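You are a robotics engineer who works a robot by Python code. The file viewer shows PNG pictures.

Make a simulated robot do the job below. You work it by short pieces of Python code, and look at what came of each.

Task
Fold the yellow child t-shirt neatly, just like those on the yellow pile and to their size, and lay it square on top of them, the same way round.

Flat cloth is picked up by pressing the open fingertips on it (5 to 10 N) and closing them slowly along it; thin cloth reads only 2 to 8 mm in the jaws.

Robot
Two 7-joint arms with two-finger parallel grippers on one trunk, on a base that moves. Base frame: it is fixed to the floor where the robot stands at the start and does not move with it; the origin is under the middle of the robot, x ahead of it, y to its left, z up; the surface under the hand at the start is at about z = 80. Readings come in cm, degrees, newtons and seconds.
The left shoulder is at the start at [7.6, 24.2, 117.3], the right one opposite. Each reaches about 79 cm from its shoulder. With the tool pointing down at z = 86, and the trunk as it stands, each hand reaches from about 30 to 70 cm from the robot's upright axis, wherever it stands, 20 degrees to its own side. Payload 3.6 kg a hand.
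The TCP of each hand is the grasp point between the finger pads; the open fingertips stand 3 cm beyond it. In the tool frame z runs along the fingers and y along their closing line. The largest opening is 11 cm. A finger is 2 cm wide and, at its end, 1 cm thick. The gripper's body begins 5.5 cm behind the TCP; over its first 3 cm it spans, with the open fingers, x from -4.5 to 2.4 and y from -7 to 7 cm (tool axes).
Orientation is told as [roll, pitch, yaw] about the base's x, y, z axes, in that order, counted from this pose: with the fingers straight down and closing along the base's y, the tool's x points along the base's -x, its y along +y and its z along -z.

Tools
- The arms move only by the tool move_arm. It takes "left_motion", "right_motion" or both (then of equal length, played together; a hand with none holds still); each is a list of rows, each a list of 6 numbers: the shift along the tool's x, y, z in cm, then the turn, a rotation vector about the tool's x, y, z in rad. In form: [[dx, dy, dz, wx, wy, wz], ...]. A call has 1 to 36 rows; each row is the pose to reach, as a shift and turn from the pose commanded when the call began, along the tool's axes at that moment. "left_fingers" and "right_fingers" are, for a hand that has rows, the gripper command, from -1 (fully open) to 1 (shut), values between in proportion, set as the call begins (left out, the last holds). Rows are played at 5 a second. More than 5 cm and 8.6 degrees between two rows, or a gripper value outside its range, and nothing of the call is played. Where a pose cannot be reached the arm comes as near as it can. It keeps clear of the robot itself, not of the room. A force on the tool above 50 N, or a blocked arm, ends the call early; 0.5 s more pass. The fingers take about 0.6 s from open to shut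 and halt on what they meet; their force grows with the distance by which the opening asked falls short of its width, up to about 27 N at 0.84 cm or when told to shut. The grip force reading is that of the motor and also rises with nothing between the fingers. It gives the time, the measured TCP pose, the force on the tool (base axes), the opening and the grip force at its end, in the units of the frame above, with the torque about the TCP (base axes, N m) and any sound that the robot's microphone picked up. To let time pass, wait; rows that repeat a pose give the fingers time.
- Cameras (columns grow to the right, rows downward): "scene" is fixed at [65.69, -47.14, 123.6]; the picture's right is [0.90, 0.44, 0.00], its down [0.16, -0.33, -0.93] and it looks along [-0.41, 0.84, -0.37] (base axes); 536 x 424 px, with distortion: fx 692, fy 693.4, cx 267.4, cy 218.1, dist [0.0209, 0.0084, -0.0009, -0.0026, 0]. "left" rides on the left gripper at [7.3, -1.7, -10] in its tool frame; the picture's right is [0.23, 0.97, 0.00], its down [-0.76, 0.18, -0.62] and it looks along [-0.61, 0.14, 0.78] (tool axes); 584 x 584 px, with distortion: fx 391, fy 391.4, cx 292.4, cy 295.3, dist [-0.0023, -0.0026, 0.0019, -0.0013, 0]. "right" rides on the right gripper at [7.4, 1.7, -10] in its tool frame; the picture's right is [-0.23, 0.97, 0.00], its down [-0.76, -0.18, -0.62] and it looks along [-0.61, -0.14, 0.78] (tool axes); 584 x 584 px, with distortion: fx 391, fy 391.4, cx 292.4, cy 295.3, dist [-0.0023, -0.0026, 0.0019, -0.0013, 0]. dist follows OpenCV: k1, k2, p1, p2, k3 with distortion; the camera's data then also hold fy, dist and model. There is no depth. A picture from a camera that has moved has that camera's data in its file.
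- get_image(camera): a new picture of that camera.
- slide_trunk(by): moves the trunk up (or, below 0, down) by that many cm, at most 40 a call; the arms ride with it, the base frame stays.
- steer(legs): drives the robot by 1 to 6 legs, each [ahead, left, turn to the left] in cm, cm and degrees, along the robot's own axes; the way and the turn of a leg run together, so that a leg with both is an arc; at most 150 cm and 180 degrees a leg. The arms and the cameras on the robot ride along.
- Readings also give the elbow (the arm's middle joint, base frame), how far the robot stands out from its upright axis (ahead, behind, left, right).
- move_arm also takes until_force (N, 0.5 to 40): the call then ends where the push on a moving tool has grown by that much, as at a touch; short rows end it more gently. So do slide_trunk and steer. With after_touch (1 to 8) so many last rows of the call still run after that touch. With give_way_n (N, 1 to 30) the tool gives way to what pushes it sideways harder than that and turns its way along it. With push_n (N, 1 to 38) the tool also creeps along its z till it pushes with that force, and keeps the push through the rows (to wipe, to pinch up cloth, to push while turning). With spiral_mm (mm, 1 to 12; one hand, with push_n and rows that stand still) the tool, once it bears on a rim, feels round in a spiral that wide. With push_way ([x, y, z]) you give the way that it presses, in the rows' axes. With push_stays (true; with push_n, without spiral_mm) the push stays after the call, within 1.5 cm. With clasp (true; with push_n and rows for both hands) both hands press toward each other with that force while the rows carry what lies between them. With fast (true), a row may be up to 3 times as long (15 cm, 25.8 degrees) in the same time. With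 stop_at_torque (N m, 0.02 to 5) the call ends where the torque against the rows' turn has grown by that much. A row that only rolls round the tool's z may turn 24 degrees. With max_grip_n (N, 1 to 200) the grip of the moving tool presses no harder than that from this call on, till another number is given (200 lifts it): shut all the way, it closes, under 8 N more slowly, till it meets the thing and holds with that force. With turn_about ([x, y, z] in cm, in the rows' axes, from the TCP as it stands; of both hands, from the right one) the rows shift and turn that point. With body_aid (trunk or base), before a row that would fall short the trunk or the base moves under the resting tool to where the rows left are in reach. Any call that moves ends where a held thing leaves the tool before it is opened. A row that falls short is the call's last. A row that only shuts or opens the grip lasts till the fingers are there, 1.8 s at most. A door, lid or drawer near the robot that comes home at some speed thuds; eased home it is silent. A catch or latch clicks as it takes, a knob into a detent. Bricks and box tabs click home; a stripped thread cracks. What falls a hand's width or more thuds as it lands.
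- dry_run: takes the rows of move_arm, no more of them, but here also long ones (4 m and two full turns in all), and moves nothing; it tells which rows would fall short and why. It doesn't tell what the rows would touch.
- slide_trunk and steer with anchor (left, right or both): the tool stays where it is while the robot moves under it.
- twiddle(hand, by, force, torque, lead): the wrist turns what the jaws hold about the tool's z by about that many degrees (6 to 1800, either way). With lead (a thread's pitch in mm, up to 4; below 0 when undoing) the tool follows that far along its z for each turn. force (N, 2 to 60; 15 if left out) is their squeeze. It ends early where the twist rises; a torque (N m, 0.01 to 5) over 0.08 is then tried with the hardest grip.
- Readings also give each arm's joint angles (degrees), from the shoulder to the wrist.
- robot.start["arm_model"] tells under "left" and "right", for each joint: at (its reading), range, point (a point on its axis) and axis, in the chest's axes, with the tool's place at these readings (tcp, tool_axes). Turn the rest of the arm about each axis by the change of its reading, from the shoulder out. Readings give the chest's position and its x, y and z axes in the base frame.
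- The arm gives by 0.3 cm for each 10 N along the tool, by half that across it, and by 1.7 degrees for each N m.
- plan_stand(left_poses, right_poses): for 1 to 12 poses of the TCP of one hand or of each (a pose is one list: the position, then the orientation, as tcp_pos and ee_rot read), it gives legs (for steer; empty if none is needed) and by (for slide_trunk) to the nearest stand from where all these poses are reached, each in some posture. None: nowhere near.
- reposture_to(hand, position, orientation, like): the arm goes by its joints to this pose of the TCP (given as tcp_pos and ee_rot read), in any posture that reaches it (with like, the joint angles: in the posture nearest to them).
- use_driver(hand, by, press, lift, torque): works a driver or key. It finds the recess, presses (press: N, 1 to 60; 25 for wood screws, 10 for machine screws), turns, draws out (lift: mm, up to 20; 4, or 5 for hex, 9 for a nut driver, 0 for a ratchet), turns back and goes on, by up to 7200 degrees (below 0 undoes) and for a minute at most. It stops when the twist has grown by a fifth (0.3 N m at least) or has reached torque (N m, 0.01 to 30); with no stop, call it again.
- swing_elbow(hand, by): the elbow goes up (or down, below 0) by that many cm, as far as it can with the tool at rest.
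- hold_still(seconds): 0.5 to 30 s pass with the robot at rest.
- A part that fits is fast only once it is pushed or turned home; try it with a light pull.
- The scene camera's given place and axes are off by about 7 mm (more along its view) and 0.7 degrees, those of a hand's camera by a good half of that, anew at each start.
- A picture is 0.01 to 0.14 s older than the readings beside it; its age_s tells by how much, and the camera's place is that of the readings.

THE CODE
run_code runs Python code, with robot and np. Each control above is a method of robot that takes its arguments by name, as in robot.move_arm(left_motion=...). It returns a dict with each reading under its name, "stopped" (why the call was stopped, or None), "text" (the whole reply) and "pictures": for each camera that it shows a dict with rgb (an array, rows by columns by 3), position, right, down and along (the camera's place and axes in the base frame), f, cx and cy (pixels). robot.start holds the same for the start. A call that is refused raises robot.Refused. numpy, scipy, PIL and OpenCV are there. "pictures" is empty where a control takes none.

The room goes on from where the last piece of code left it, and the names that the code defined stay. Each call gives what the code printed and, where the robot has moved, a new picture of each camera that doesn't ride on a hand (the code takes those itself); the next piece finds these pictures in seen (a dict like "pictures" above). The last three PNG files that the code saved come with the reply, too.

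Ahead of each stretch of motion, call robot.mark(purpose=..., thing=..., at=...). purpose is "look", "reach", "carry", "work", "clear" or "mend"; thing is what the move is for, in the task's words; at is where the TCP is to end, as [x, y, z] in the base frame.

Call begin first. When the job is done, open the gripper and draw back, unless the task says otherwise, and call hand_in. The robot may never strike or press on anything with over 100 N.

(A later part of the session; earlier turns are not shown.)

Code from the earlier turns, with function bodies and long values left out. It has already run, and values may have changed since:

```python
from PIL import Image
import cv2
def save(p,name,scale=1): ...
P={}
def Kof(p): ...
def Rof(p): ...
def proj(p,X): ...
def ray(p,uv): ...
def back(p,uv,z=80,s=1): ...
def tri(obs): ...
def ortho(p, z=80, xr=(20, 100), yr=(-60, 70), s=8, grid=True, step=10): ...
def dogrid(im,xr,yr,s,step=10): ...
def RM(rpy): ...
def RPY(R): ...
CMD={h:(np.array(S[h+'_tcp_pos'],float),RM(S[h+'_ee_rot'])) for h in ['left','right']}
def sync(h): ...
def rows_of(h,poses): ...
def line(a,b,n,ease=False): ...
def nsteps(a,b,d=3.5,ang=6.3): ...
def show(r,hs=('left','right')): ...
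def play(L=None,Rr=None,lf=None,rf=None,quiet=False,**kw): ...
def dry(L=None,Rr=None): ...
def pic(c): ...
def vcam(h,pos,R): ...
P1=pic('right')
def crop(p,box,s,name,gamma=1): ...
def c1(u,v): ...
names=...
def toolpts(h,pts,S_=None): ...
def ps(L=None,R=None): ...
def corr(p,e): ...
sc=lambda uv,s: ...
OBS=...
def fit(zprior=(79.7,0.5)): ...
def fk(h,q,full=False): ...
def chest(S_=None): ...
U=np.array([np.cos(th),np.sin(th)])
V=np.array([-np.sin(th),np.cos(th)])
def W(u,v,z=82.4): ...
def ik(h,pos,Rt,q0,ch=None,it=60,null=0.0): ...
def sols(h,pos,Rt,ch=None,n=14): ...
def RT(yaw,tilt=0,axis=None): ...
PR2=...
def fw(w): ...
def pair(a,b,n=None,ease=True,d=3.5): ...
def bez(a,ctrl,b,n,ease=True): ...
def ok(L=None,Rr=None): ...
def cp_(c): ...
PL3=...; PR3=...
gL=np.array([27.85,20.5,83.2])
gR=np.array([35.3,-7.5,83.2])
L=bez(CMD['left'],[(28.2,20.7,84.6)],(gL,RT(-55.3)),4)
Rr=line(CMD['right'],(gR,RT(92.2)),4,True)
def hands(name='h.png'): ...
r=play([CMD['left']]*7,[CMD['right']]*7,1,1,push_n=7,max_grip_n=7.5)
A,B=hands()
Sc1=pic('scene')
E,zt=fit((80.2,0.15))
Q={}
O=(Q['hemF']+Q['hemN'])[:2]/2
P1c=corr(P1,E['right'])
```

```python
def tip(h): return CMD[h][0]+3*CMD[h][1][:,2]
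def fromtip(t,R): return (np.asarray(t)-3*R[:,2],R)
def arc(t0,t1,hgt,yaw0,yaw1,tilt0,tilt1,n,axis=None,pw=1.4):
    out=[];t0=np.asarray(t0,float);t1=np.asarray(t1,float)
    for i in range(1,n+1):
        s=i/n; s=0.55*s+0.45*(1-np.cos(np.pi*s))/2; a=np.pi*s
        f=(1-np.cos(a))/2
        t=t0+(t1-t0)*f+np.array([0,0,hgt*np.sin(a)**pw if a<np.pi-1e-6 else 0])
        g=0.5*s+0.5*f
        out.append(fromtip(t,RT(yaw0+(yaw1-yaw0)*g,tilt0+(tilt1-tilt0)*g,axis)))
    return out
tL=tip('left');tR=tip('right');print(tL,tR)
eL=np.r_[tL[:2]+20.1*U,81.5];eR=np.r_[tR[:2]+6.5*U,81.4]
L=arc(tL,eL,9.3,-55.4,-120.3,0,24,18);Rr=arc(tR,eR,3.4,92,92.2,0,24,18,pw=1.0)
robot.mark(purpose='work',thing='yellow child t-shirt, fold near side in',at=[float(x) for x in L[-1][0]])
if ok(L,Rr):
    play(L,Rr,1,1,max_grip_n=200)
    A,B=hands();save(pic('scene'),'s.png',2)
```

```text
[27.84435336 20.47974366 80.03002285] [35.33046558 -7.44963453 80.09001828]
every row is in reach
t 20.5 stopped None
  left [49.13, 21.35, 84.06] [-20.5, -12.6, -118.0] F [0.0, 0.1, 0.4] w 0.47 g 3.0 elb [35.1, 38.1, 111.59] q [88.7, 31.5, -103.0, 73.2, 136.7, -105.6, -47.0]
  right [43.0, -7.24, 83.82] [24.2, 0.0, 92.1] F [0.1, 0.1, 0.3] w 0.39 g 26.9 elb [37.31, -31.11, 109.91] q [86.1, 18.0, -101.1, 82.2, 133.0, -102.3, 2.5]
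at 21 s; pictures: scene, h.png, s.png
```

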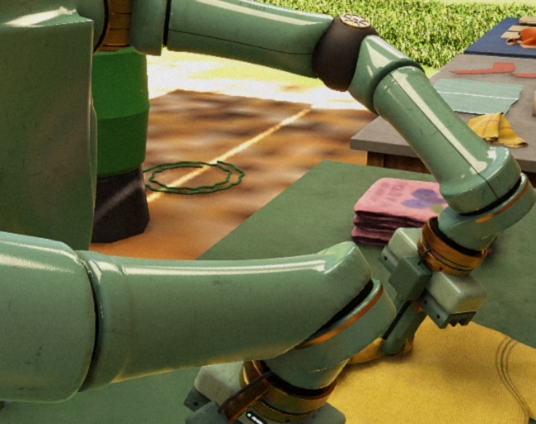

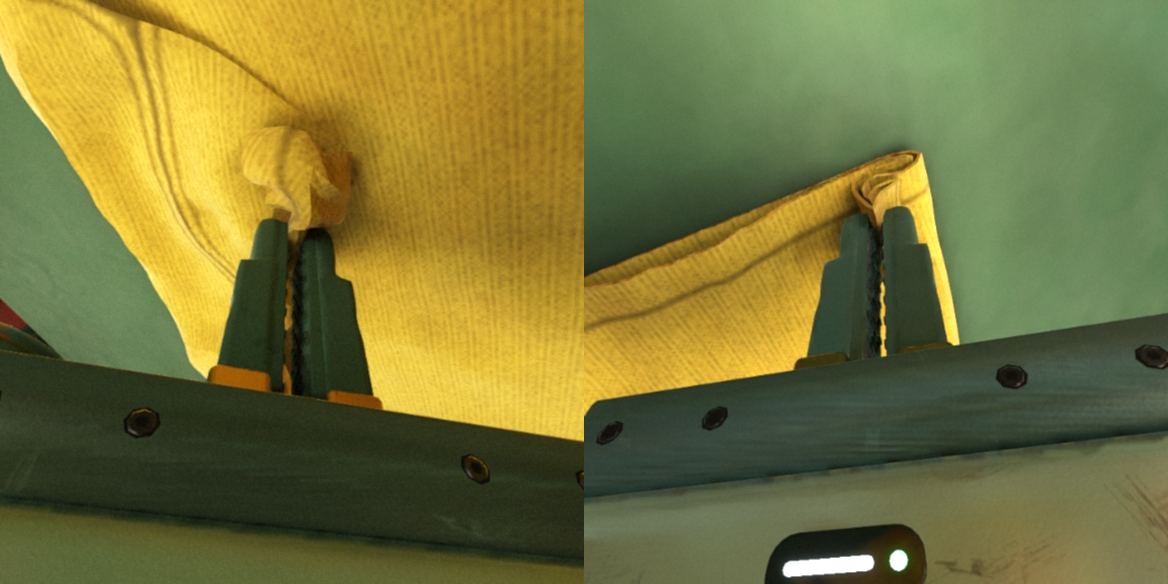

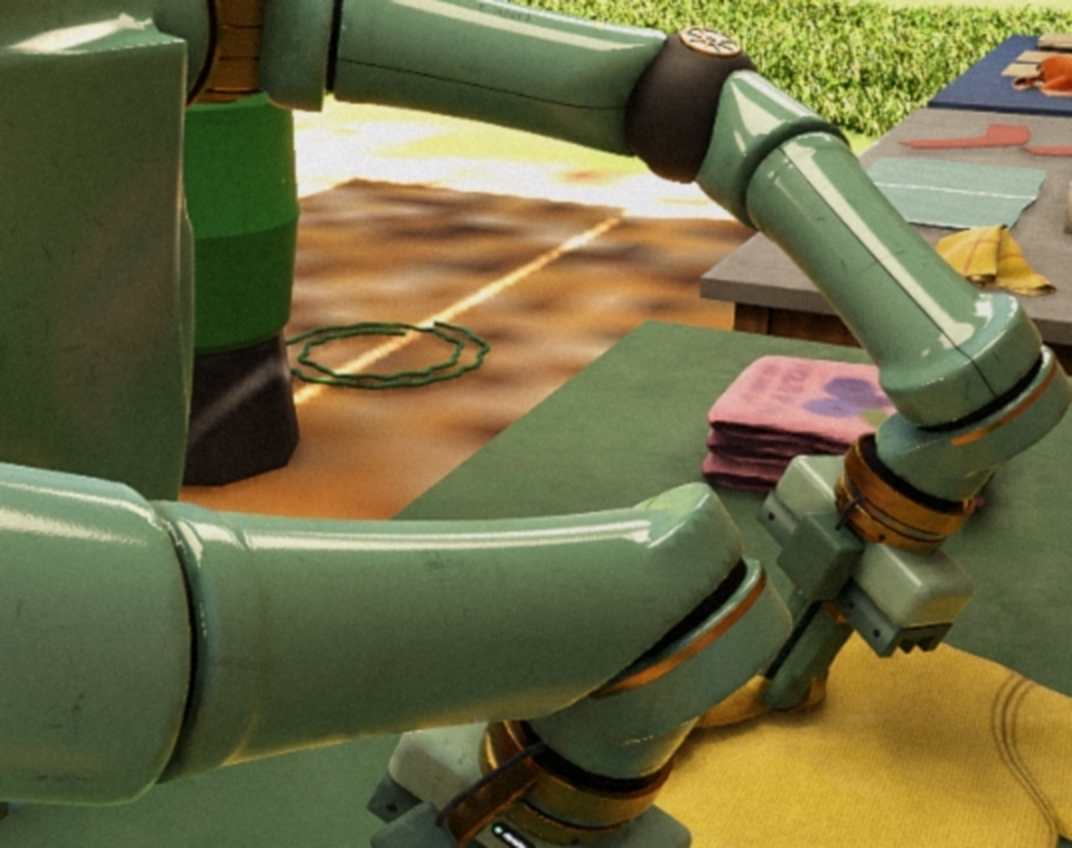

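```python
Image.fromarray(np.hstack([ortho(A,80.6,(30,62),(5,37),18,step=5),ortho(B,80.6,(30,62),(-20,12),18,step=5)])).save('o.png')
crop(A,(130,60,430,360),3,'c0.png');crop(B,(200,100,420,320),4,'c1.png')
for uv in [(0,45),(45,125),(100,205),(160,290),(195,370)]: print(back(A,uv,80.6).round(1))
for uv in [(337,152),(352,230),(375,343)]: print(back(B,uv,80.6).round(1))
```

```text
[38.5 30.  80.6]
[38.  27.2 80.6]
[38.1 23.4 80.6]
[38.3 18.  80.6]
[36.5 10.6 80.6]
[39.3 -9.4 80.6]
[39.  -6.  80.6]
[38.4  1.2 80.6]
at 21 s; pictures: o.png, c0.png, c1.png
```

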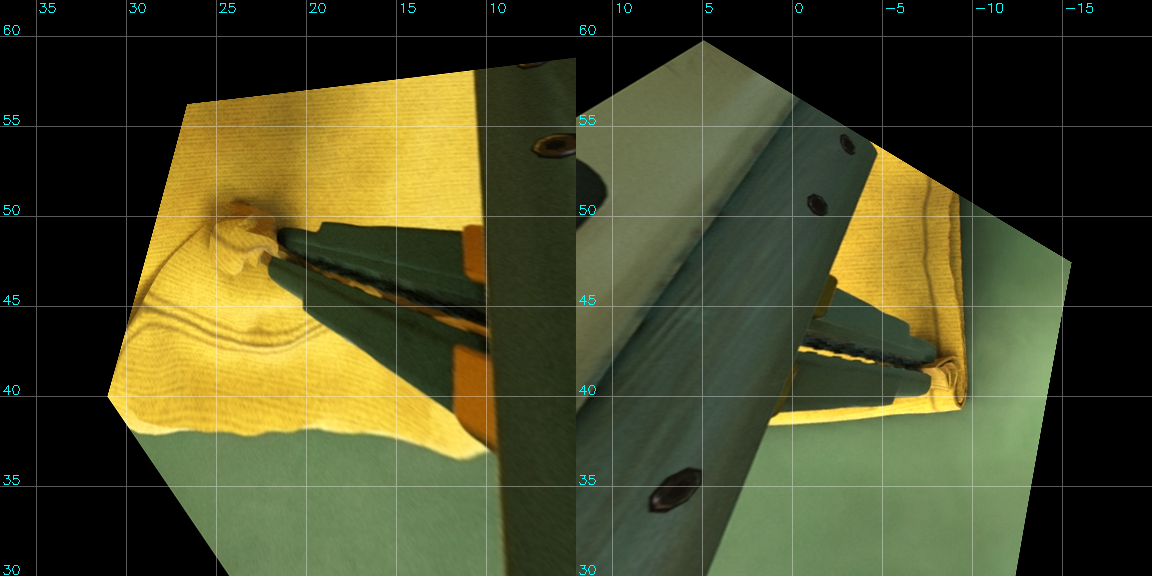

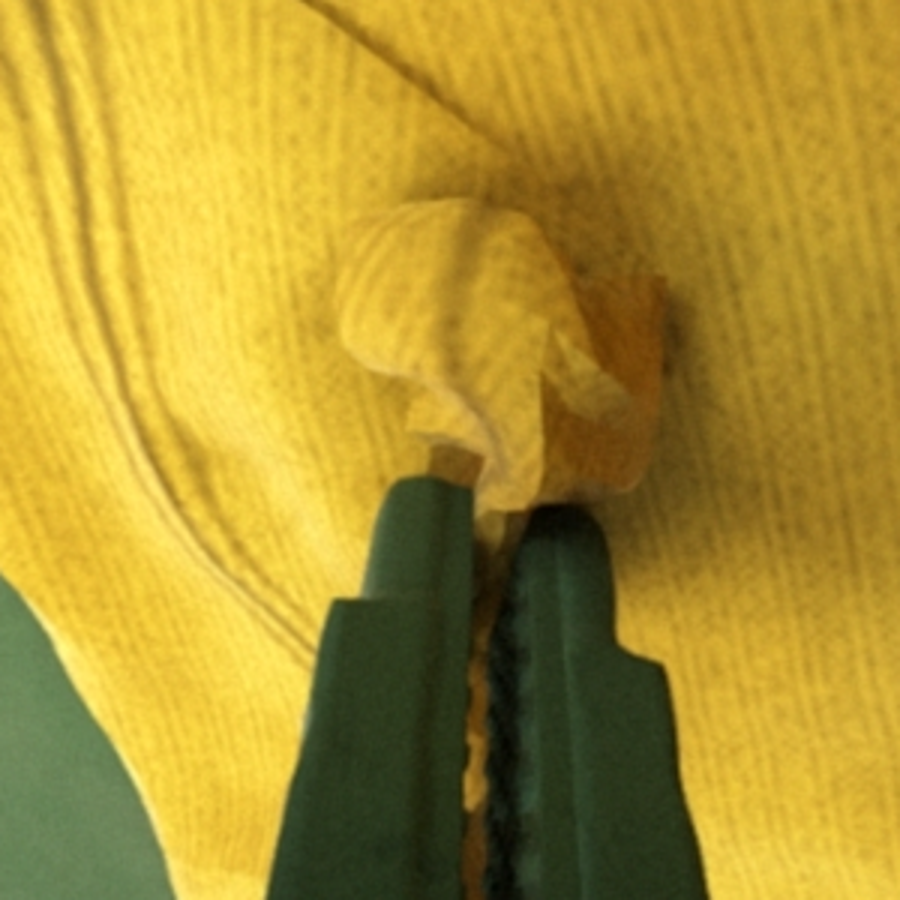

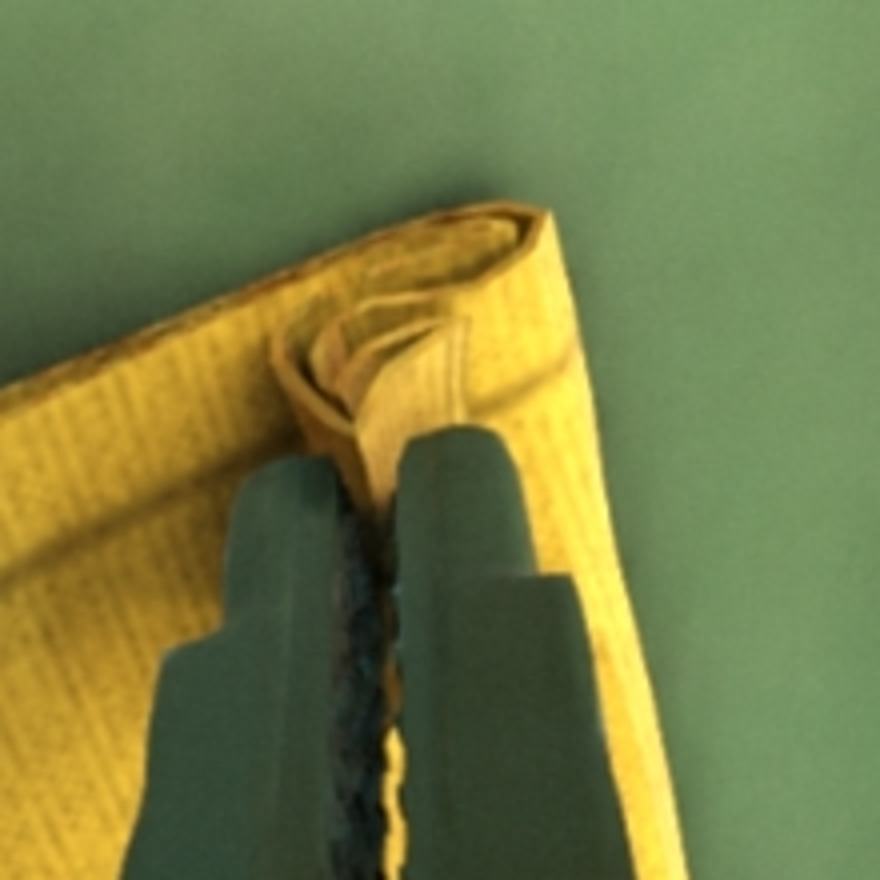

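```python
robot.mark(purpose='clear',thing='yellow child t-shirt, near side',at=[50,24,102])
def off(h,d,R=None): return (CMD[h][0]+np.asarray(d,float),CMD[h][1] if R is None else R)
L=[off('left',(0.1,0,.3)),off('left',(.4,0,.9)),off('left',(.8,0,1.8)),off('left',(1.2,0,3.2))]
Rr=[off('right',(0.1,0,.3)),off('right',(.4,0,.9)),off('right',(.8,0,1.8)),off('right',(1.2,0,3.2))]
L+=line(L[-1],(np.array([50,27,102.]),RT(-112)),7,True);Rr+=line(Rr[-1],(np.array([48,-13,102.]),RT(92)),7,True)
if ok(L,Rr):
    play(L,Rr,fw(5),fw(5))
    A,B=hands();Sc=cp_('scene');save(Sc,'s.png',2)
    Image.fromarray(np.hstack([ortho(A,80.5,(25,80),(-15,40),11,step=5),ortho(B,80.5,(25,80),(-15,40),11,step=5)])).save('o.png')
```

```text
every row is in reach
t 23.3 stopped None
  left [49.93, 27.02, 101.8] [0.0, 0.1, -111.9] F [0.1, 0.0, 0.2] w 5.04 g 0.2 elb [28.8, 46.91, 121.5] q [111.2, 51.7, -100.1, 101.6, 131.1, -106.8, -28.9]
  right [48.07, -13.06, 101.69] [0.4, -0.1, 92.0] F [0.1, 0.1, 0.1] w 4.98 g 0.0 elb [35.01, -38.88, 121.39] q [107.9, 33.3, -95.4, 102.5, 131.5, -106.7, 10.6]
at 23 s; pictures: scene, h.png, s.png, o.png
```

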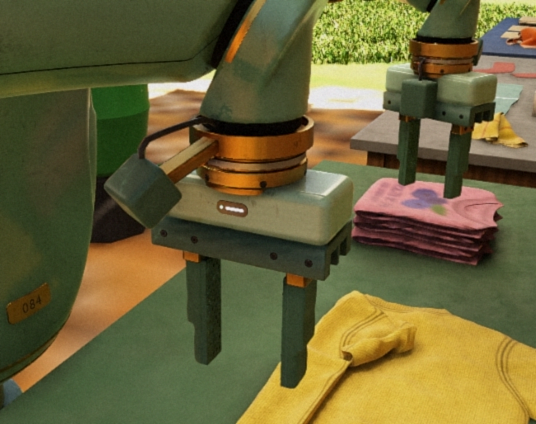

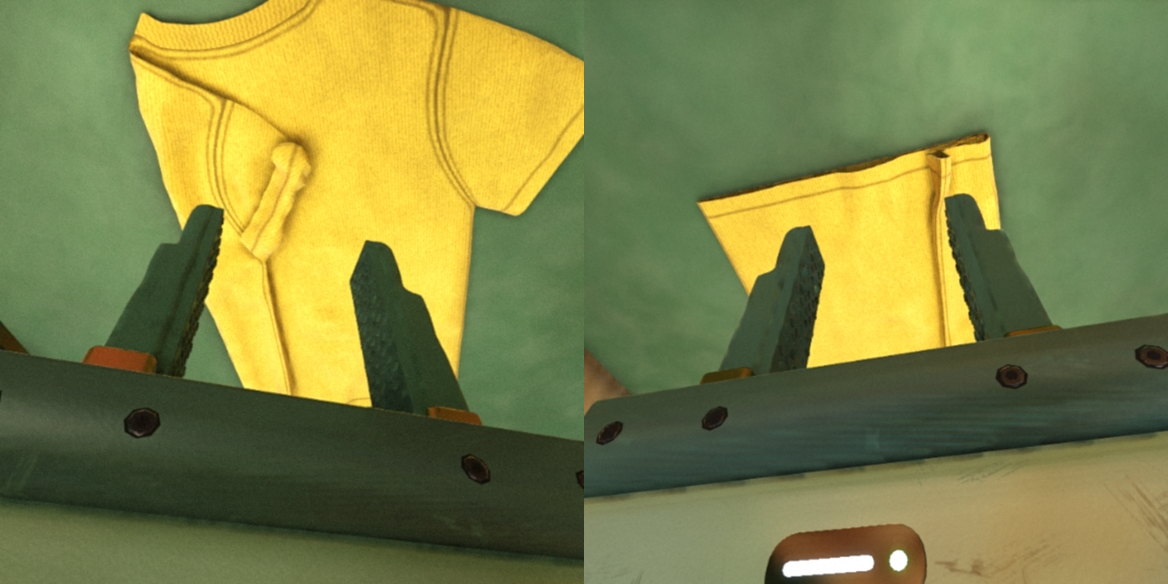

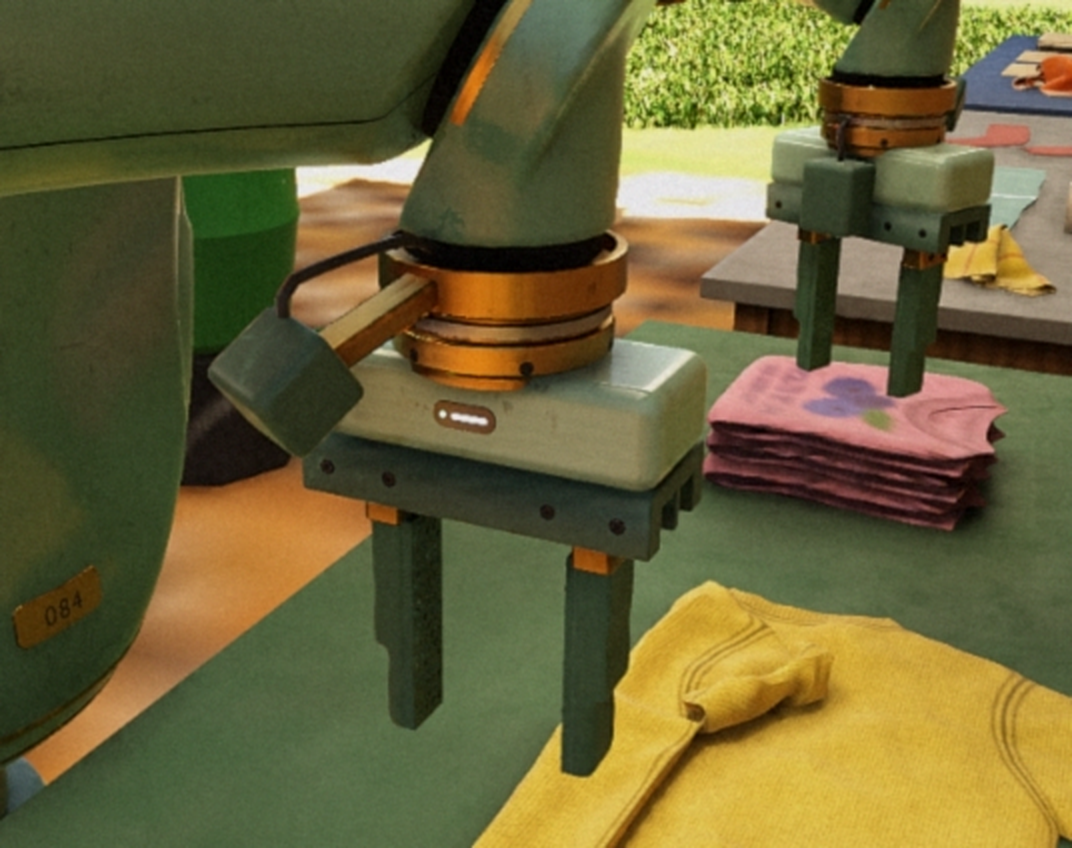

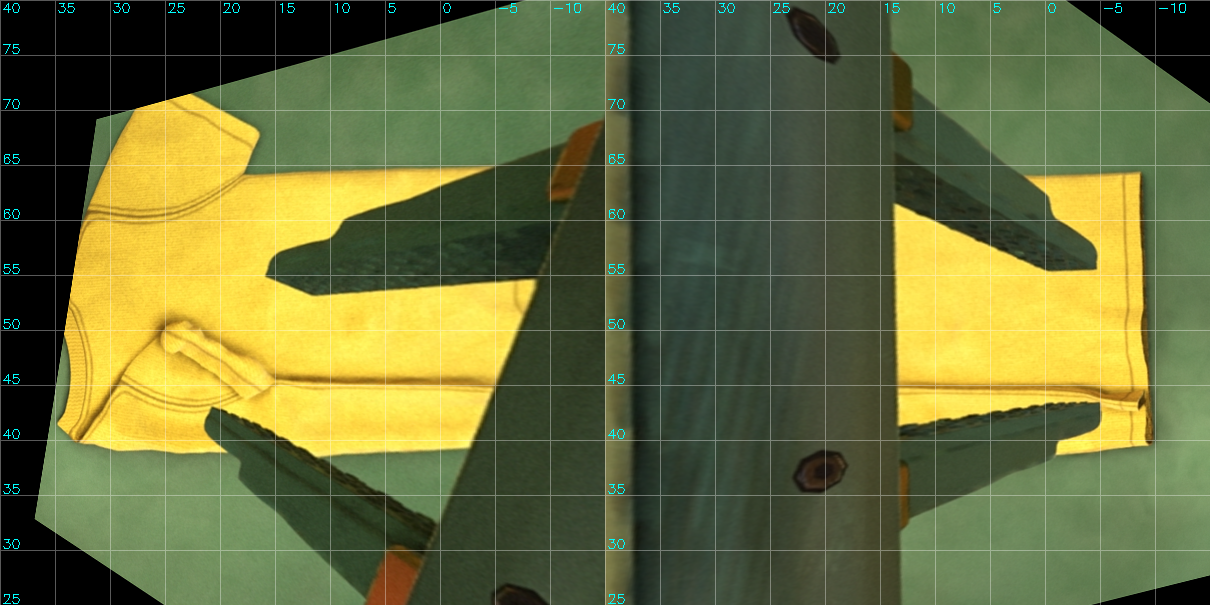

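```python
crop(A,(200,90,360,290),6,'c0.png',1.6);crop(Sc,(310,280,440,390),8,'c1.png',1.2);crop(B,(300,110,430,240),7,'c2.png',1.6)
```

```text
at 23 s; pictures: c0.png, c1.png, c2.png
```

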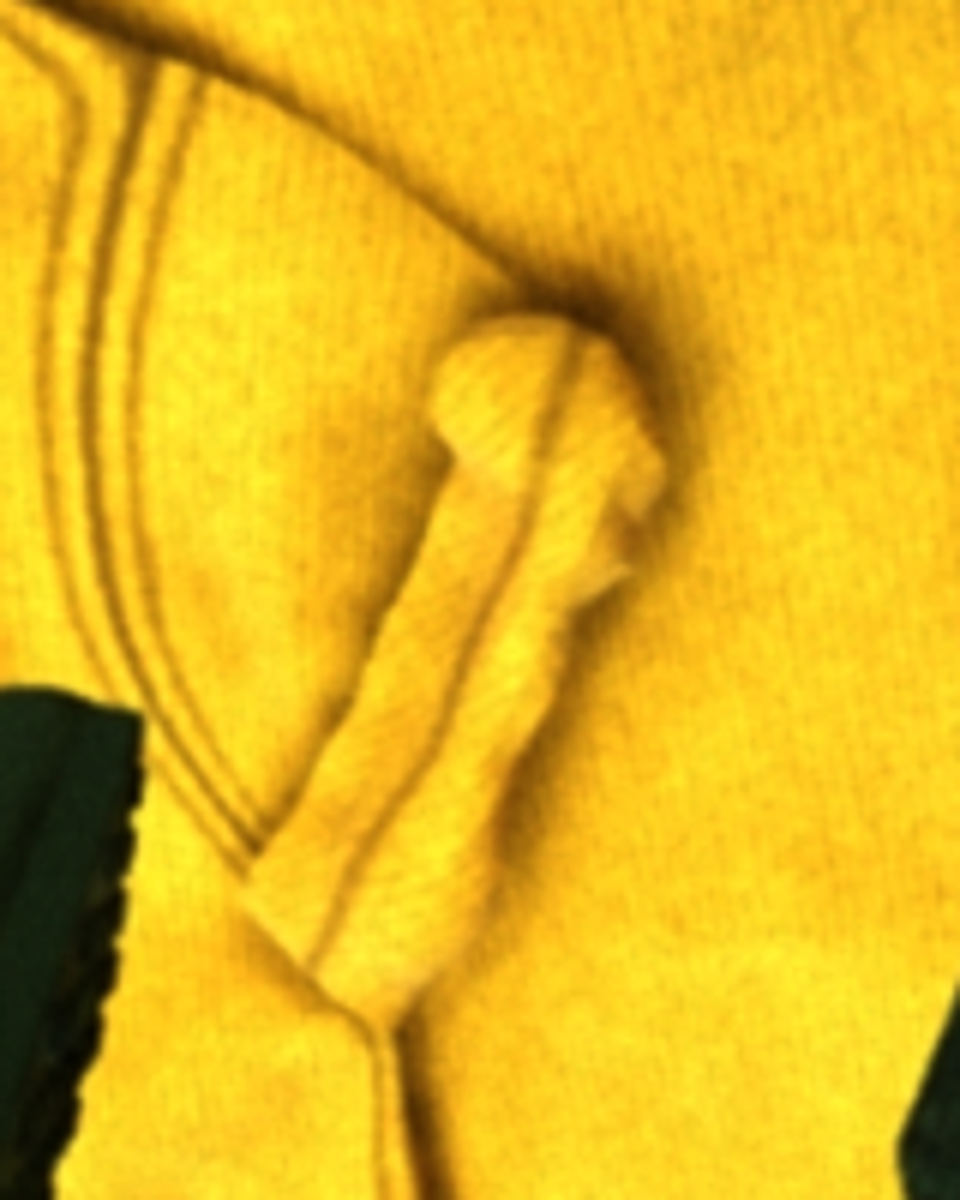

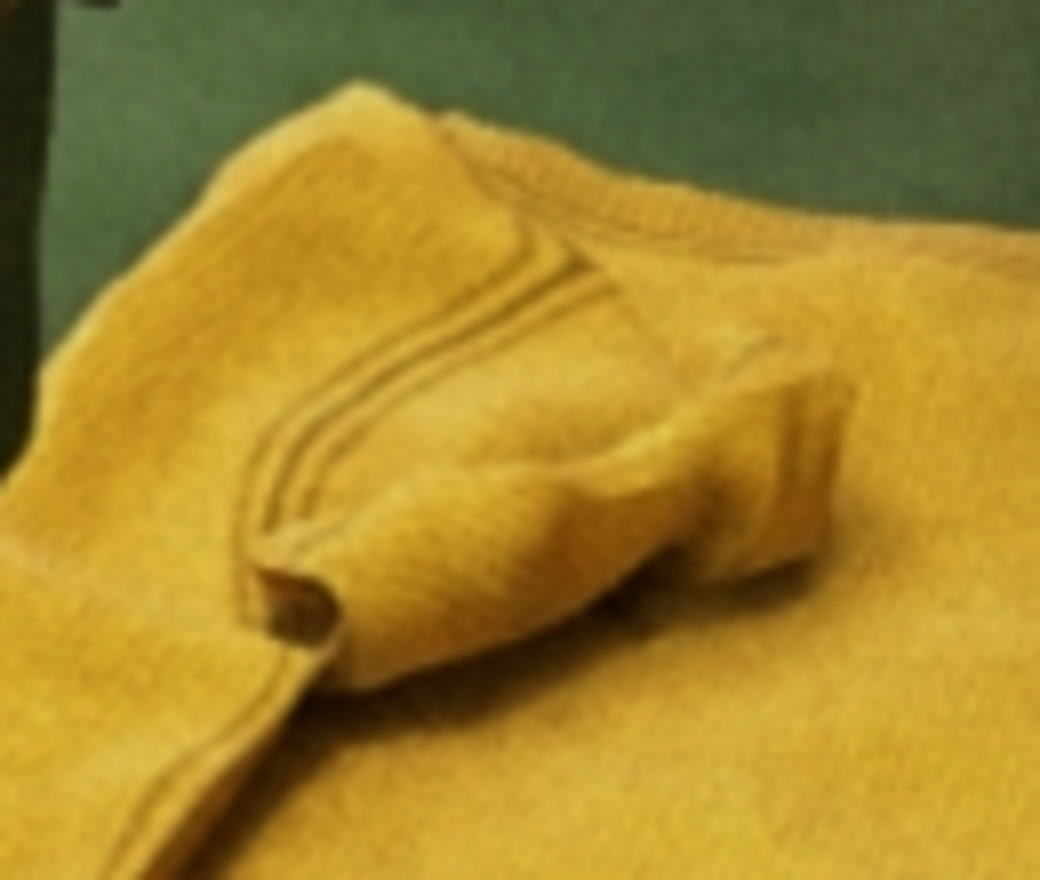

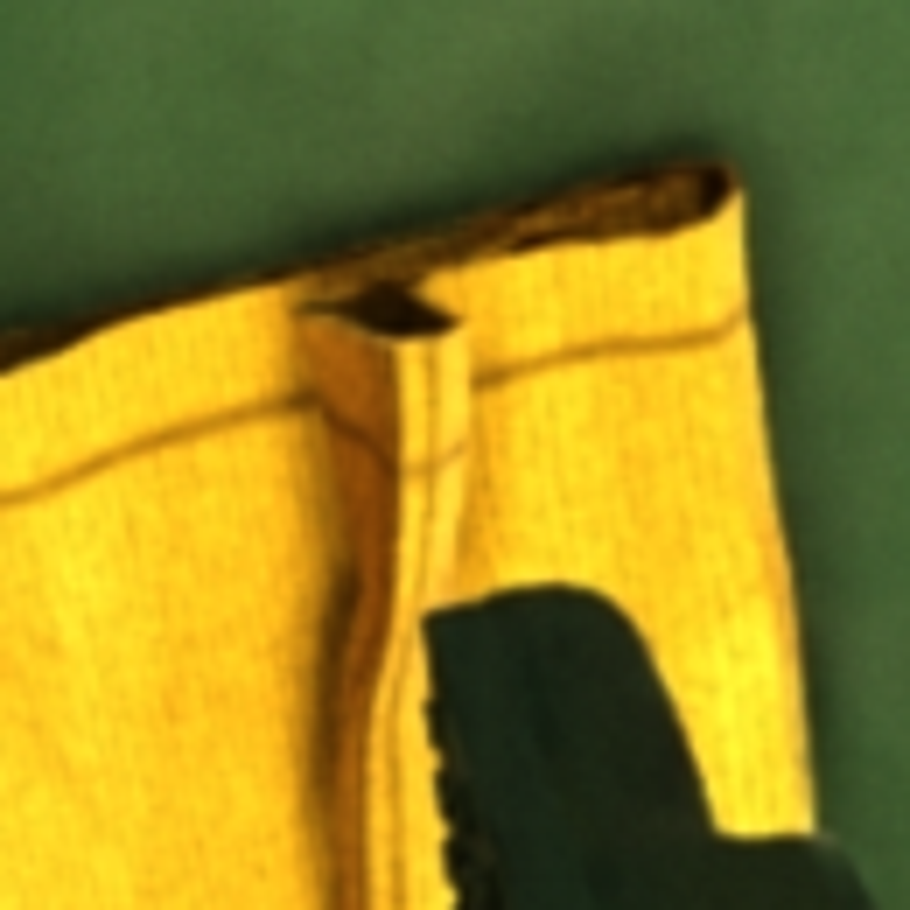

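```python
ca=lambda u,v:(200+(u+.5)/6-.5,90+(v+.5)/6-.5);cs=lambda u,v:(310+(u+.5)/8-.5,280+(v+.5)/8-.5)
for n,a,b in [('cuff low corner',ca(245,890),cs(250,548)),('base',ca(390,1030),cs(320,680)),('seam top',ca(150,60),cs(585,260)),('hump',ca(575,345),cs(780,340)),('hood foot',ca(632,572),cs(825,555)),('shoulder',(131,45),cs(358,82)),('collar tip',(143,13),cs(450,113)),('far armpit',(474,205),(529,419)),('far seam top',(450,9),(511,340))]:
    X,e=tri([(A,a,1),(Sc,b,1)]);print(n,X.round(1),np.round(e[0],2))
for n,a in [('lip mid',ca(370,660)),('lip top',ca(430,400))]: print(n,back(A,a,82.3).round(1))
cb=lambda u,v:(300+(u+.5)/7-.5,110+(v+.5)/7-.5)
print(back(B,cb(300,305),80.6),back(B,cb(465,320),82),back(B,cb(740,190),80.8),back(B,(114,202),80.2))
```

```text
cuff low corner [43.9 18.2 81.4] 0.11
base [45.7 15.5 81.3] 0.1
seam top [45.4 29.1 81. ] 0.03
hump [49.7 25.5 82.5] 0.27
hood foot [50.7 22.1 81.1] 0.45
shoulder [40.2 33.2 81.1] 0.04
collar tip [41.4 34.7 80. ] 0.01
far armpit [64.5 17.3 79.4] 0.01
far seam top [61.  31.9 79.7] 0.18
lip mid [46.7 21.8 82.3]
lip top [48.1 25.1 82.3]
[44.48699151 -9.10588381 80.6       ] [42.83545035 -9.10320552 82.        ] [39.5760664 -9.5131979 80.8      ] [64.38353935 -8.57169299 80.2       ]
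at 23 s; pictures: none, as the robot has not moved
```

```python
robot.mark(purpose='mend',thing='yellow child t-shirt, rolled near cuff and hem corner',at=[43.5,23.3,86.5])
nS=np.array([np.cos(np.radians(-31)),np.sin(np.radians(-31)),0]);cS=np.array([-nS[1],nS[0],0])
RL=RT(-31,-15,cS)
a=fromtip(np.array([46.2,21.7,84.0])-2.8*nS,RL);b=fromtip([40.6,-7.6,84.0],RT(92.2))
L,Rr=pair(a,b,n=17)
if ok(L,Rr):
    A1,B1=A,B
    play(L,Rr,fw(3.6),fw(0.3))
    A,B=hands();Sc=cp_('scene');save(Sc,'s.png',2);crop(A,(130,60,430,360),3,'c0.png',1.3)
```

```text
every row is in reach
t 27.2 stopped None
  left [43.08, 23.57, 86.71] [0.1, -15.0, -30.8] F [0.2, 0.0, 0.5] w 3.64 g 0.0 elb [25.42, 49.79, 114.79] q [94.0, 60.1, -109.4, 123.7, 83.4, -70.6, 59.5]
  right [40.61, -7.6, 86.69] [0.3, 0.1, 92.0] F [0.2, -0.2, 0.3] w 0.31 g 0.1 elb [36.41, -35.38, 112.38] q [90.5, 26.3, -102.4, 111.3, 105.0, -93.4, 23.1]
at 27 s; pictures: scene, h.png, s.png, c0.png
```

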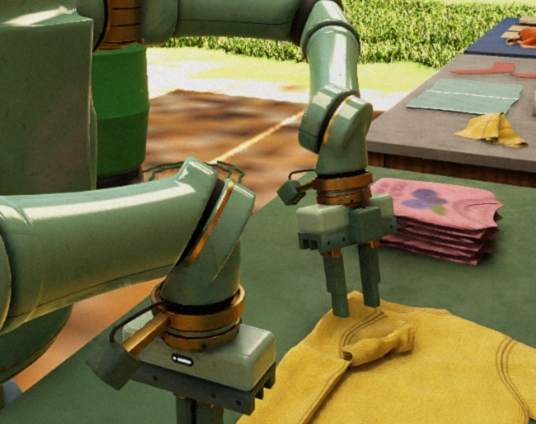

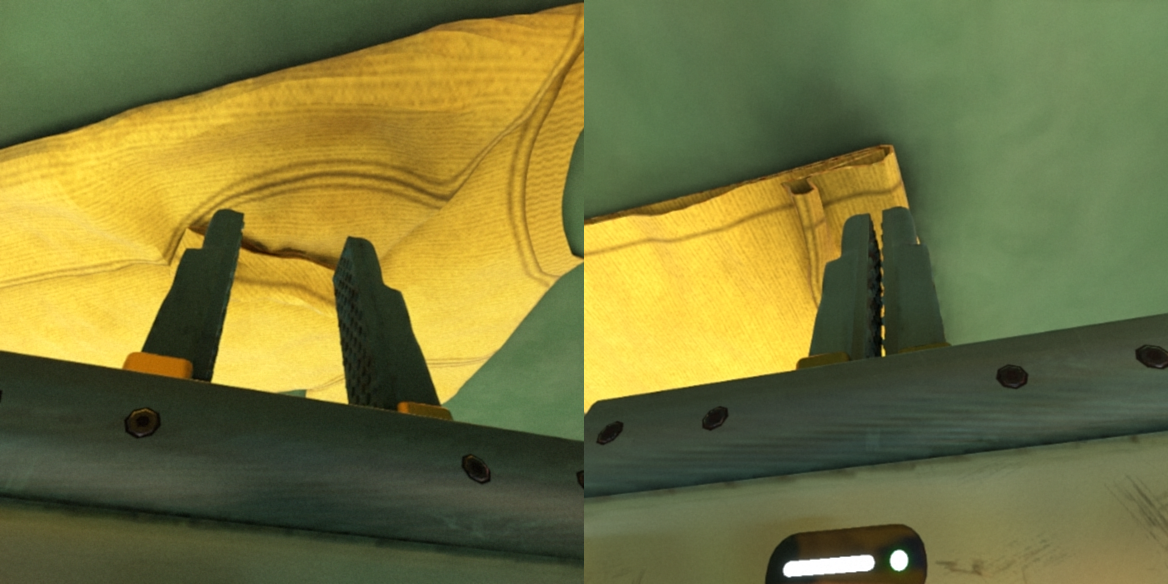

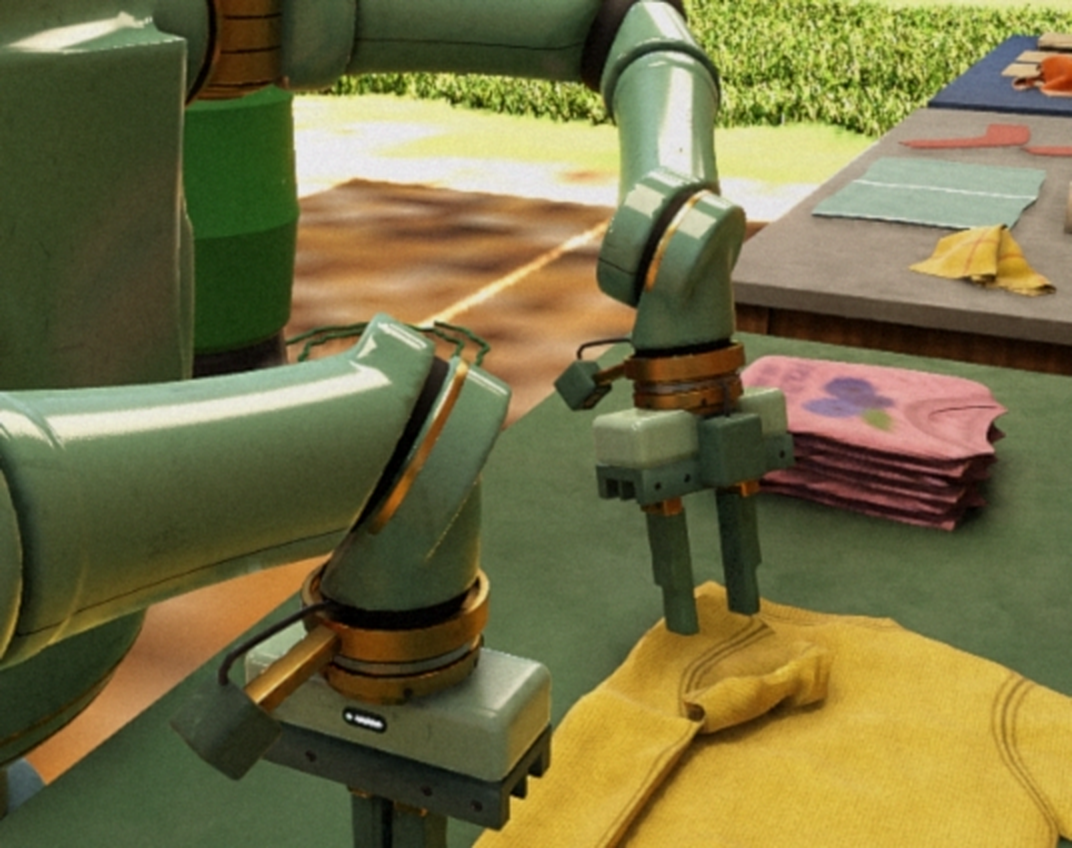

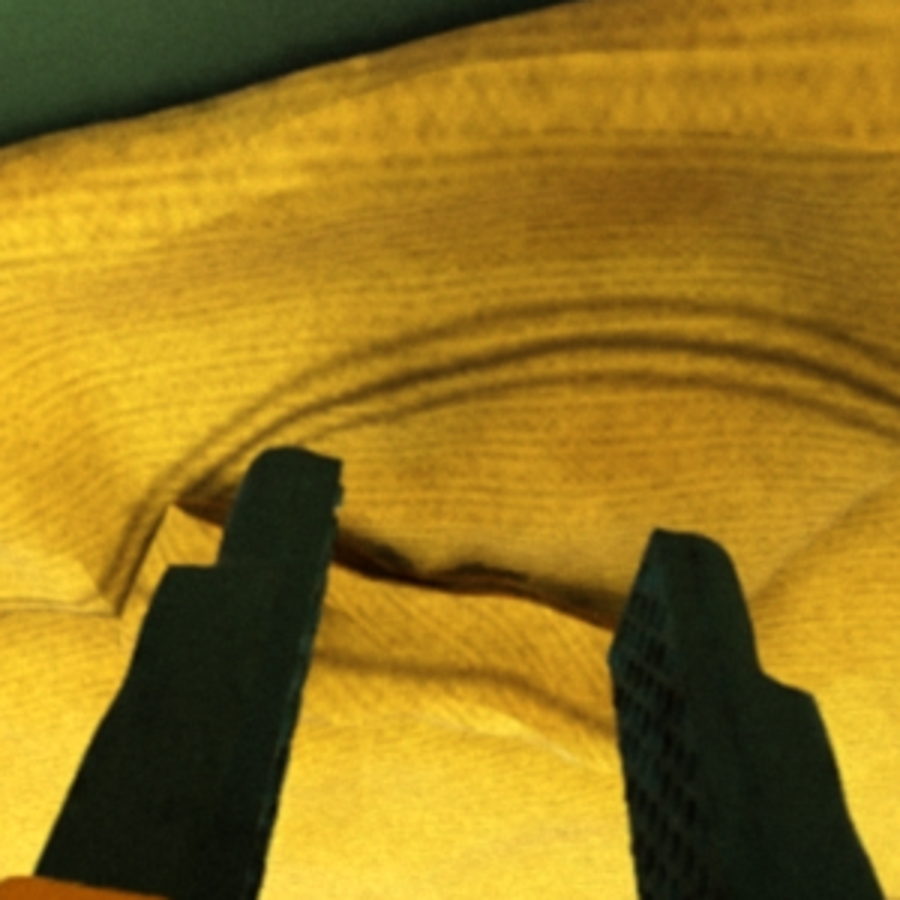

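```python
c3=lambda u,v:(130+(u+.5)/3-.5,60+(v+.5)/3-.5)
for n,a,b in [('cuff low corner',ca(245,890),c3(173,503)),('armpit',ca(385,1030),c3(118,612)),('seam top',ca(150,60),(450,200)),('shoulder',(131,45),(578,18))]:
    X,e=tri([(A1,a,1),(A,b,1)]);print(n,X.round(1),np.round(e[0],2))
for n,a,b in [('hem edge',cb(465,320),(817-584,189)),('hem base',cb(300,305),(782-584,183)),('fold',cb(740,170),(892-584,146))]:
    X,e=tri([(B1,a,1),(B,b,1)]);print(n,X.round(1),np.round(e[0],2))
# sleeve surface height by matching the seam between the two views
def match_z(p,q,xr,yr,zs=np.arange(79.6,83,.1)):
    out=[]
    for z in zs:
        a=ortho(p,z,xr,yr,12,False).astype(np.float32).sum(2);b=ortho(q,z,xr,yr,12,False).astype(np.float32).sum(2)
        f=lambda m:cv2.GaussianBlur(m,(0,0),1.5)-cv2.GaussianBlur(m,(0,0),7)
        out.append(np.corrcoef(f(a).ravel(),f(b).ravel())[0,1])
    return zs[np.argmax(out)].round(2),max(out)
print(match_z(A1,A,(42.5,45),(21.5,26)),match_z(A1,A,(43,46),(26.5,29)))
```

```text
cuff low corner [43.9 18.  81.1] 0.04
armpit [45.6 15.8 81.5] 0.2
seam top [45.5 29.1 81. ] 0.02
shoulder [40.1 33.  80.4] 0.24
hem edge [42.8 -8.9 81.7] 0.06
hem base [44.5 -9.  80.5] 0.06
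fold [39.5 -9.6 80.5] 0.01
(np.float64(80.5), np.float64(0.7721272122232815)) (np.float64(80.7), np.float64(0.4458572334887934))
at 27 s; pictures: none, as the robot has not moved
```

```python
RL2=RT(-31,-6,cS);m=np.array([46.2,21.7,0])
zz=lambda z:np.array([0,0,z])
L=[fromtip(m-2.7*nS+zz(82.6),RT(-31,-11,cS)),fromtip(m-2.4*nS+zz(81.4),RT(-31,-7,cS))]+[fromtip(m+s*nS+zz(z),RL2) for s,z in [(-1.8,80.95),(-.7,80.9),(.6,80.9),(2,80.9),(3.4,80.9),(4.8,80.9),(6.2,80.9),(7.5,81.0),(8.6,81.8),(9.3,83.5),(9.6,86.5),(9.6,89.5),(9.6,91)]]
Rr=[fromtip([x,-7.6,z],RT(92.2)) for x,z in [(40.7,82.7),(40.9,81.7),(41.2,81.2),(41.8,81.05),(42.6,81.0),(43.5,80.95),(44.4,80.95),(45.3,80.95),(46.2,80.95),(47.2,81.1),(48.3,81.9),(49.3,83.5),(50.3,86.5),(51,89.5),(51.3,91)]]
robot.mark(purpose='mend',thing='yellow child t-shirt, brush cuff and hem corner flat',at=[float(x) for x in L[-1][0]])
if ok(L,Rr):
    play(L,Rr)
    A,B=hands();Sc=cp_('scene');save(Sc,'s.png',2)
```

```text
every row is in reach
t 30.6 stopped None
  left [54.12, 16.92, 93.72] [0.2, -6.1, -30.7] F [0.1, -0.2, 0.0] w 3.64 g 0.0 elb [34.61, 40.01, 118.82] q [103.9, 35.6, -105.2, 93.7, 114.9, -85.5, 52.3]
  right [51.29, -7.62, 93.63] [0.3, 0.3, 92.0] F [-0.1, 0.2, -0.1] w 0.31 g 0.1 elb [37.69, -32.79, 116.1] q [97.3, 21.4, -96.0, 88.8, 119.8, -100.8, 6.7]
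at 31 s; pictures: scene, h.png, s.png
```

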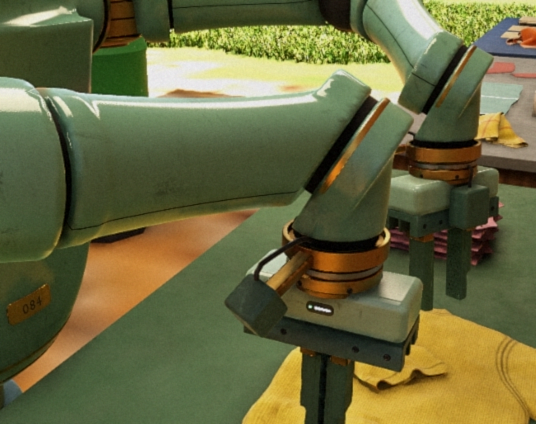

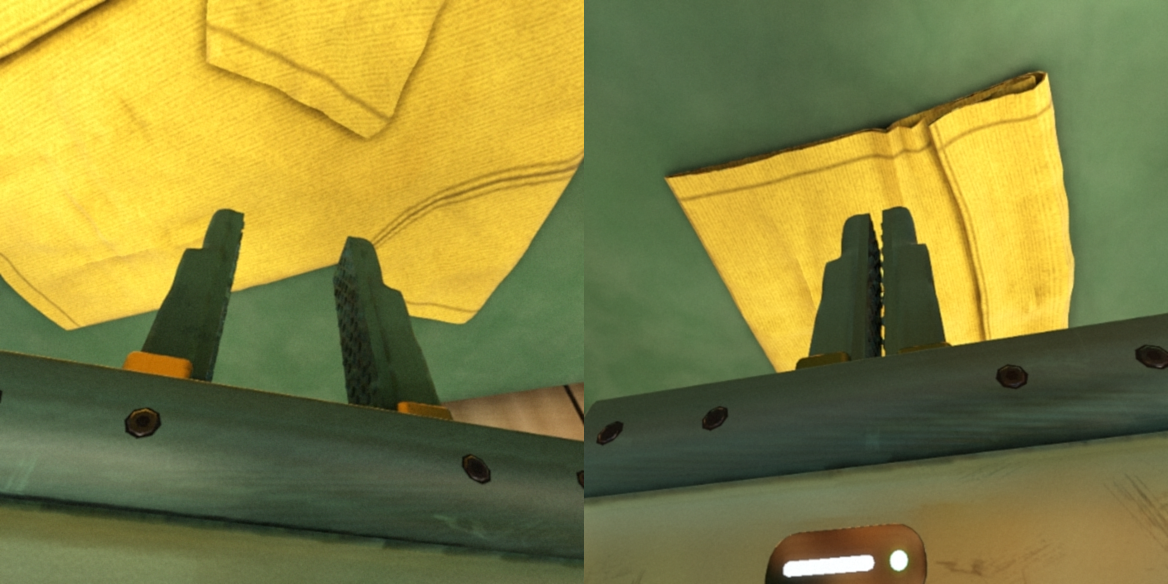

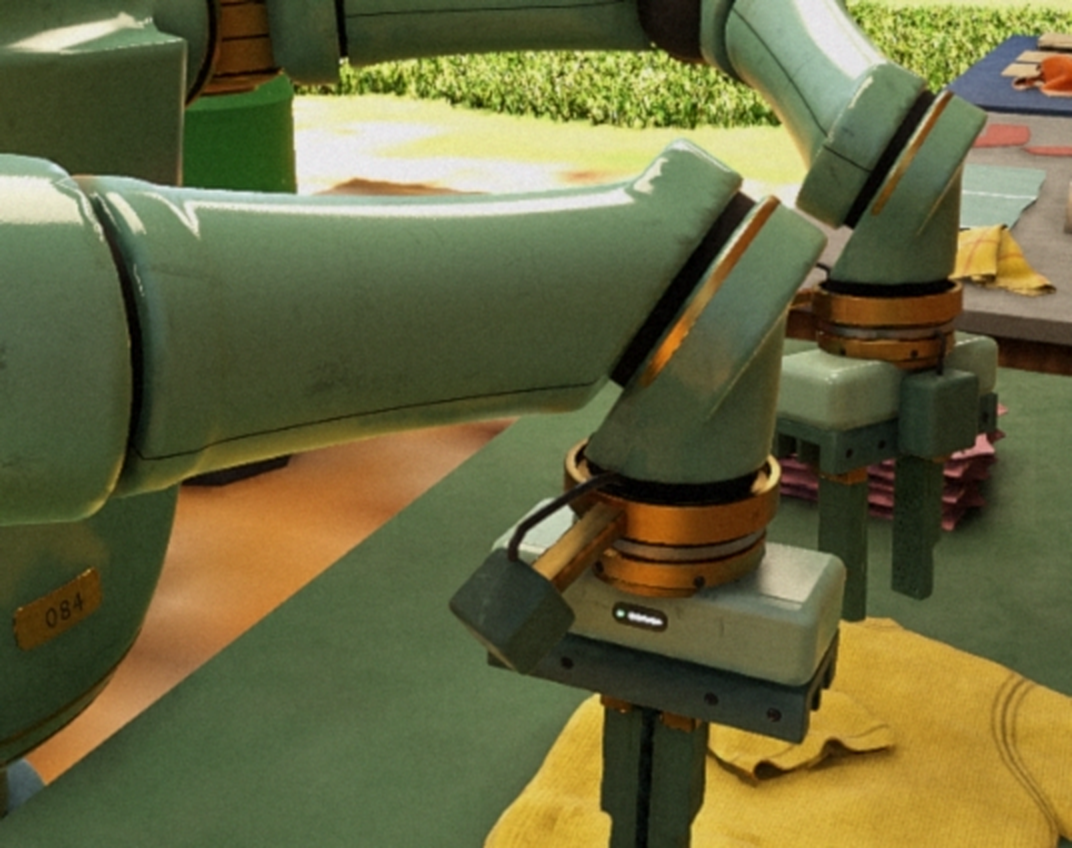

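```python
Image.fromarray(np.hstack([ortho(A,80.3,(30,80),(-15,40),11,step=5),ortho(B,80.3,(30,80),(-15,40),11,step=5)])).save('o.png')
Image.fromarray(ortho(B,80.4,(35,70),(-15,15),26,step=5)).save('o2.png')
for n,uv in dict(tipN=(372,137),lowN=(207,65),tipF=(467,324),hemF=(68,330)).items(): print(n,back(A,uv,80.2).round(1))
for n,uv in dict(hemF=(82,178),foldhem=(462,72),flapcorner=(345,124),f1=(483,220),f2=(490,265),f3=(484,325)).items(): print(n,back(B,uv,80.3).round(1))
```

```text
tipN [55.9 20.8 80.2]
lowN [49.8 13.5 80.2]
tipF [73.6 25.6 80.2]
hemF [65.  -7.7 80.2]
hemF [64.4 -8.1 80.3]
foldhem [41.6 -9.6 80.3]
flapcorner [48.  -8.1 80.3]
f1 [39.5 -0.3 80.3]
f2 [38.6  3.6 80.3]
f3 [38.4  9.7 80.3]
at 31 s; pictures: o.png, o2.png
```

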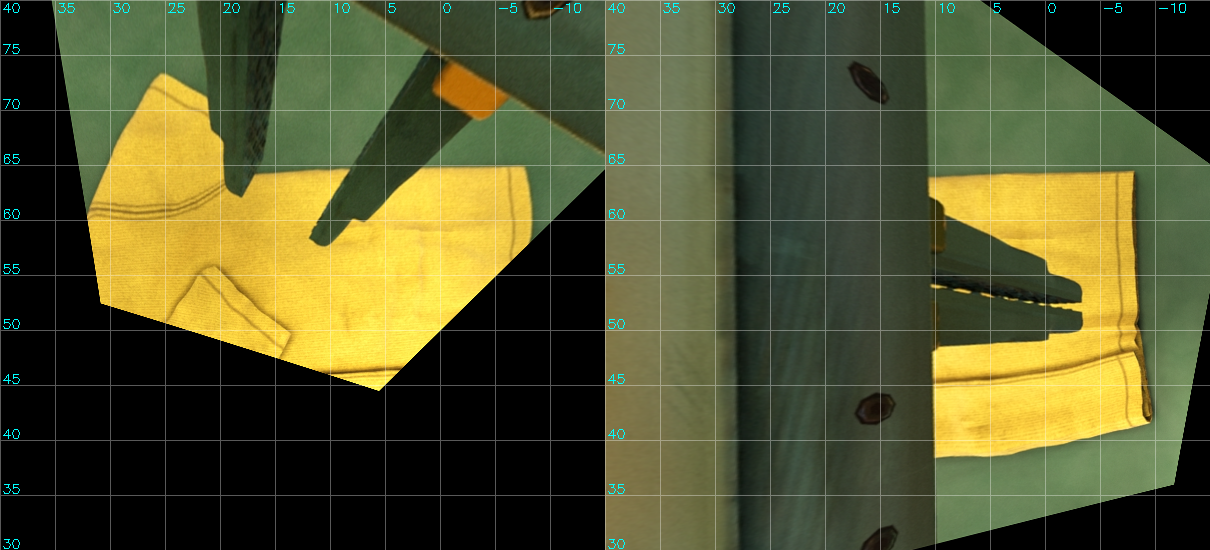

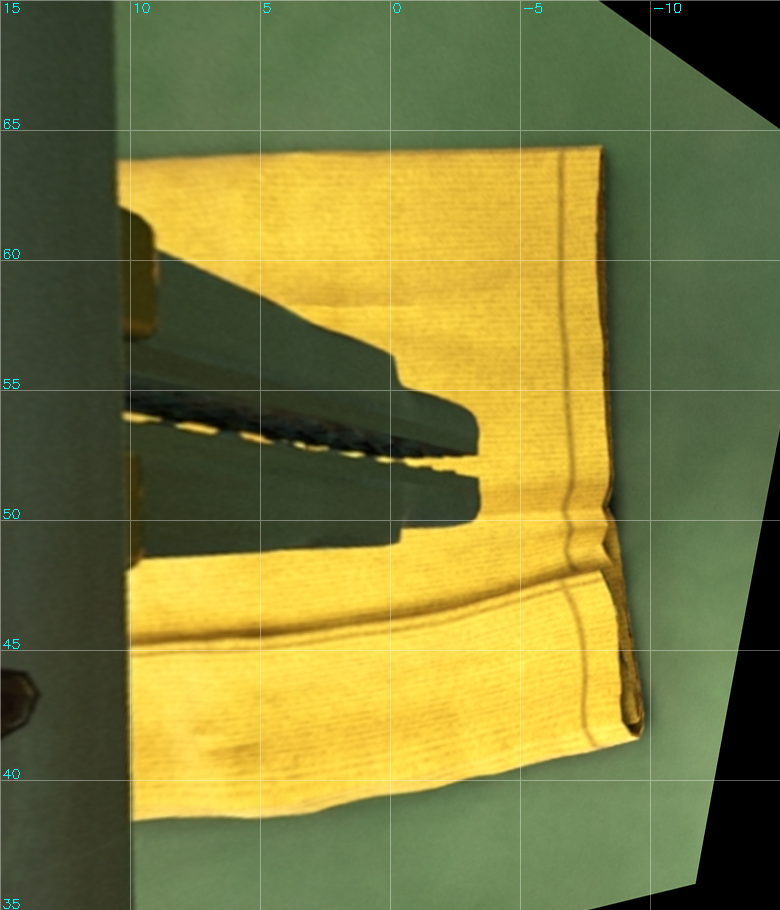

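```python
robot.mark(purpose='mend',thing='yellow child t-shirt, near hem corner',at=[41.6,-7.2,83.2])
play(Rr=bez(CMD['right'],[(44.5,-7.3,89)],fromtip([44,-7.3,80.75],RT(92.2)),6))
c=CMD['right']
r=play(Rr=[c]*3+[off('right',(-d,0,0)) for d in (.4,1.0,1.6,2.1,2.4,2.4)],push_n=3)
play(Rr=[off('right',(0,0,1))]+bez(off('right',(0,0,1)),[(42,-7.5,91)],(np.array([50,-9,96.]),RT(92.2)),6))
A,B=hands();Sc=cp_('scene')
Image.fromarray(ortho(B,80.4,(35,70),(-15,15),26,step=5)).save('o2.png')
```

```text
t 32.3 stopped None
  right [43.99, -7.32, 83.45] [0.3, 0.1, 92.0] F [0.1, 0.0, 0.8] w 0.33 g 0.2 elb [36.41, -34.2, 110.12] q [86.1, 23.8, -101.5, 100.8, 102.1, -91.1, 15.0]
t 34.3 stopped None
  right [41.52, -7.34, 83.35] [0.2, 0.1, 92.0] F [0.7, 0.2, 1.9] w 0.33 g 0.8 elb [36.2, -34.68, 110.1] q [86.0, 24.9, -102.8, 106.3, 100.2, -91.0, 19.7]
t 36.2 stopped None
  right [50.12, -8.95, 95.88] [0.2, -0.1, 92.5] F [-0.1, 0.0, -0.1] w 0.31 g 0.1 elb [37.12, -34.69, 117.71] q [100.3, 25.0, -96.0, 94.2, 122.5, -101.8, 8.3]
at 36 s; pictures: scene, h.png, o2.png
```

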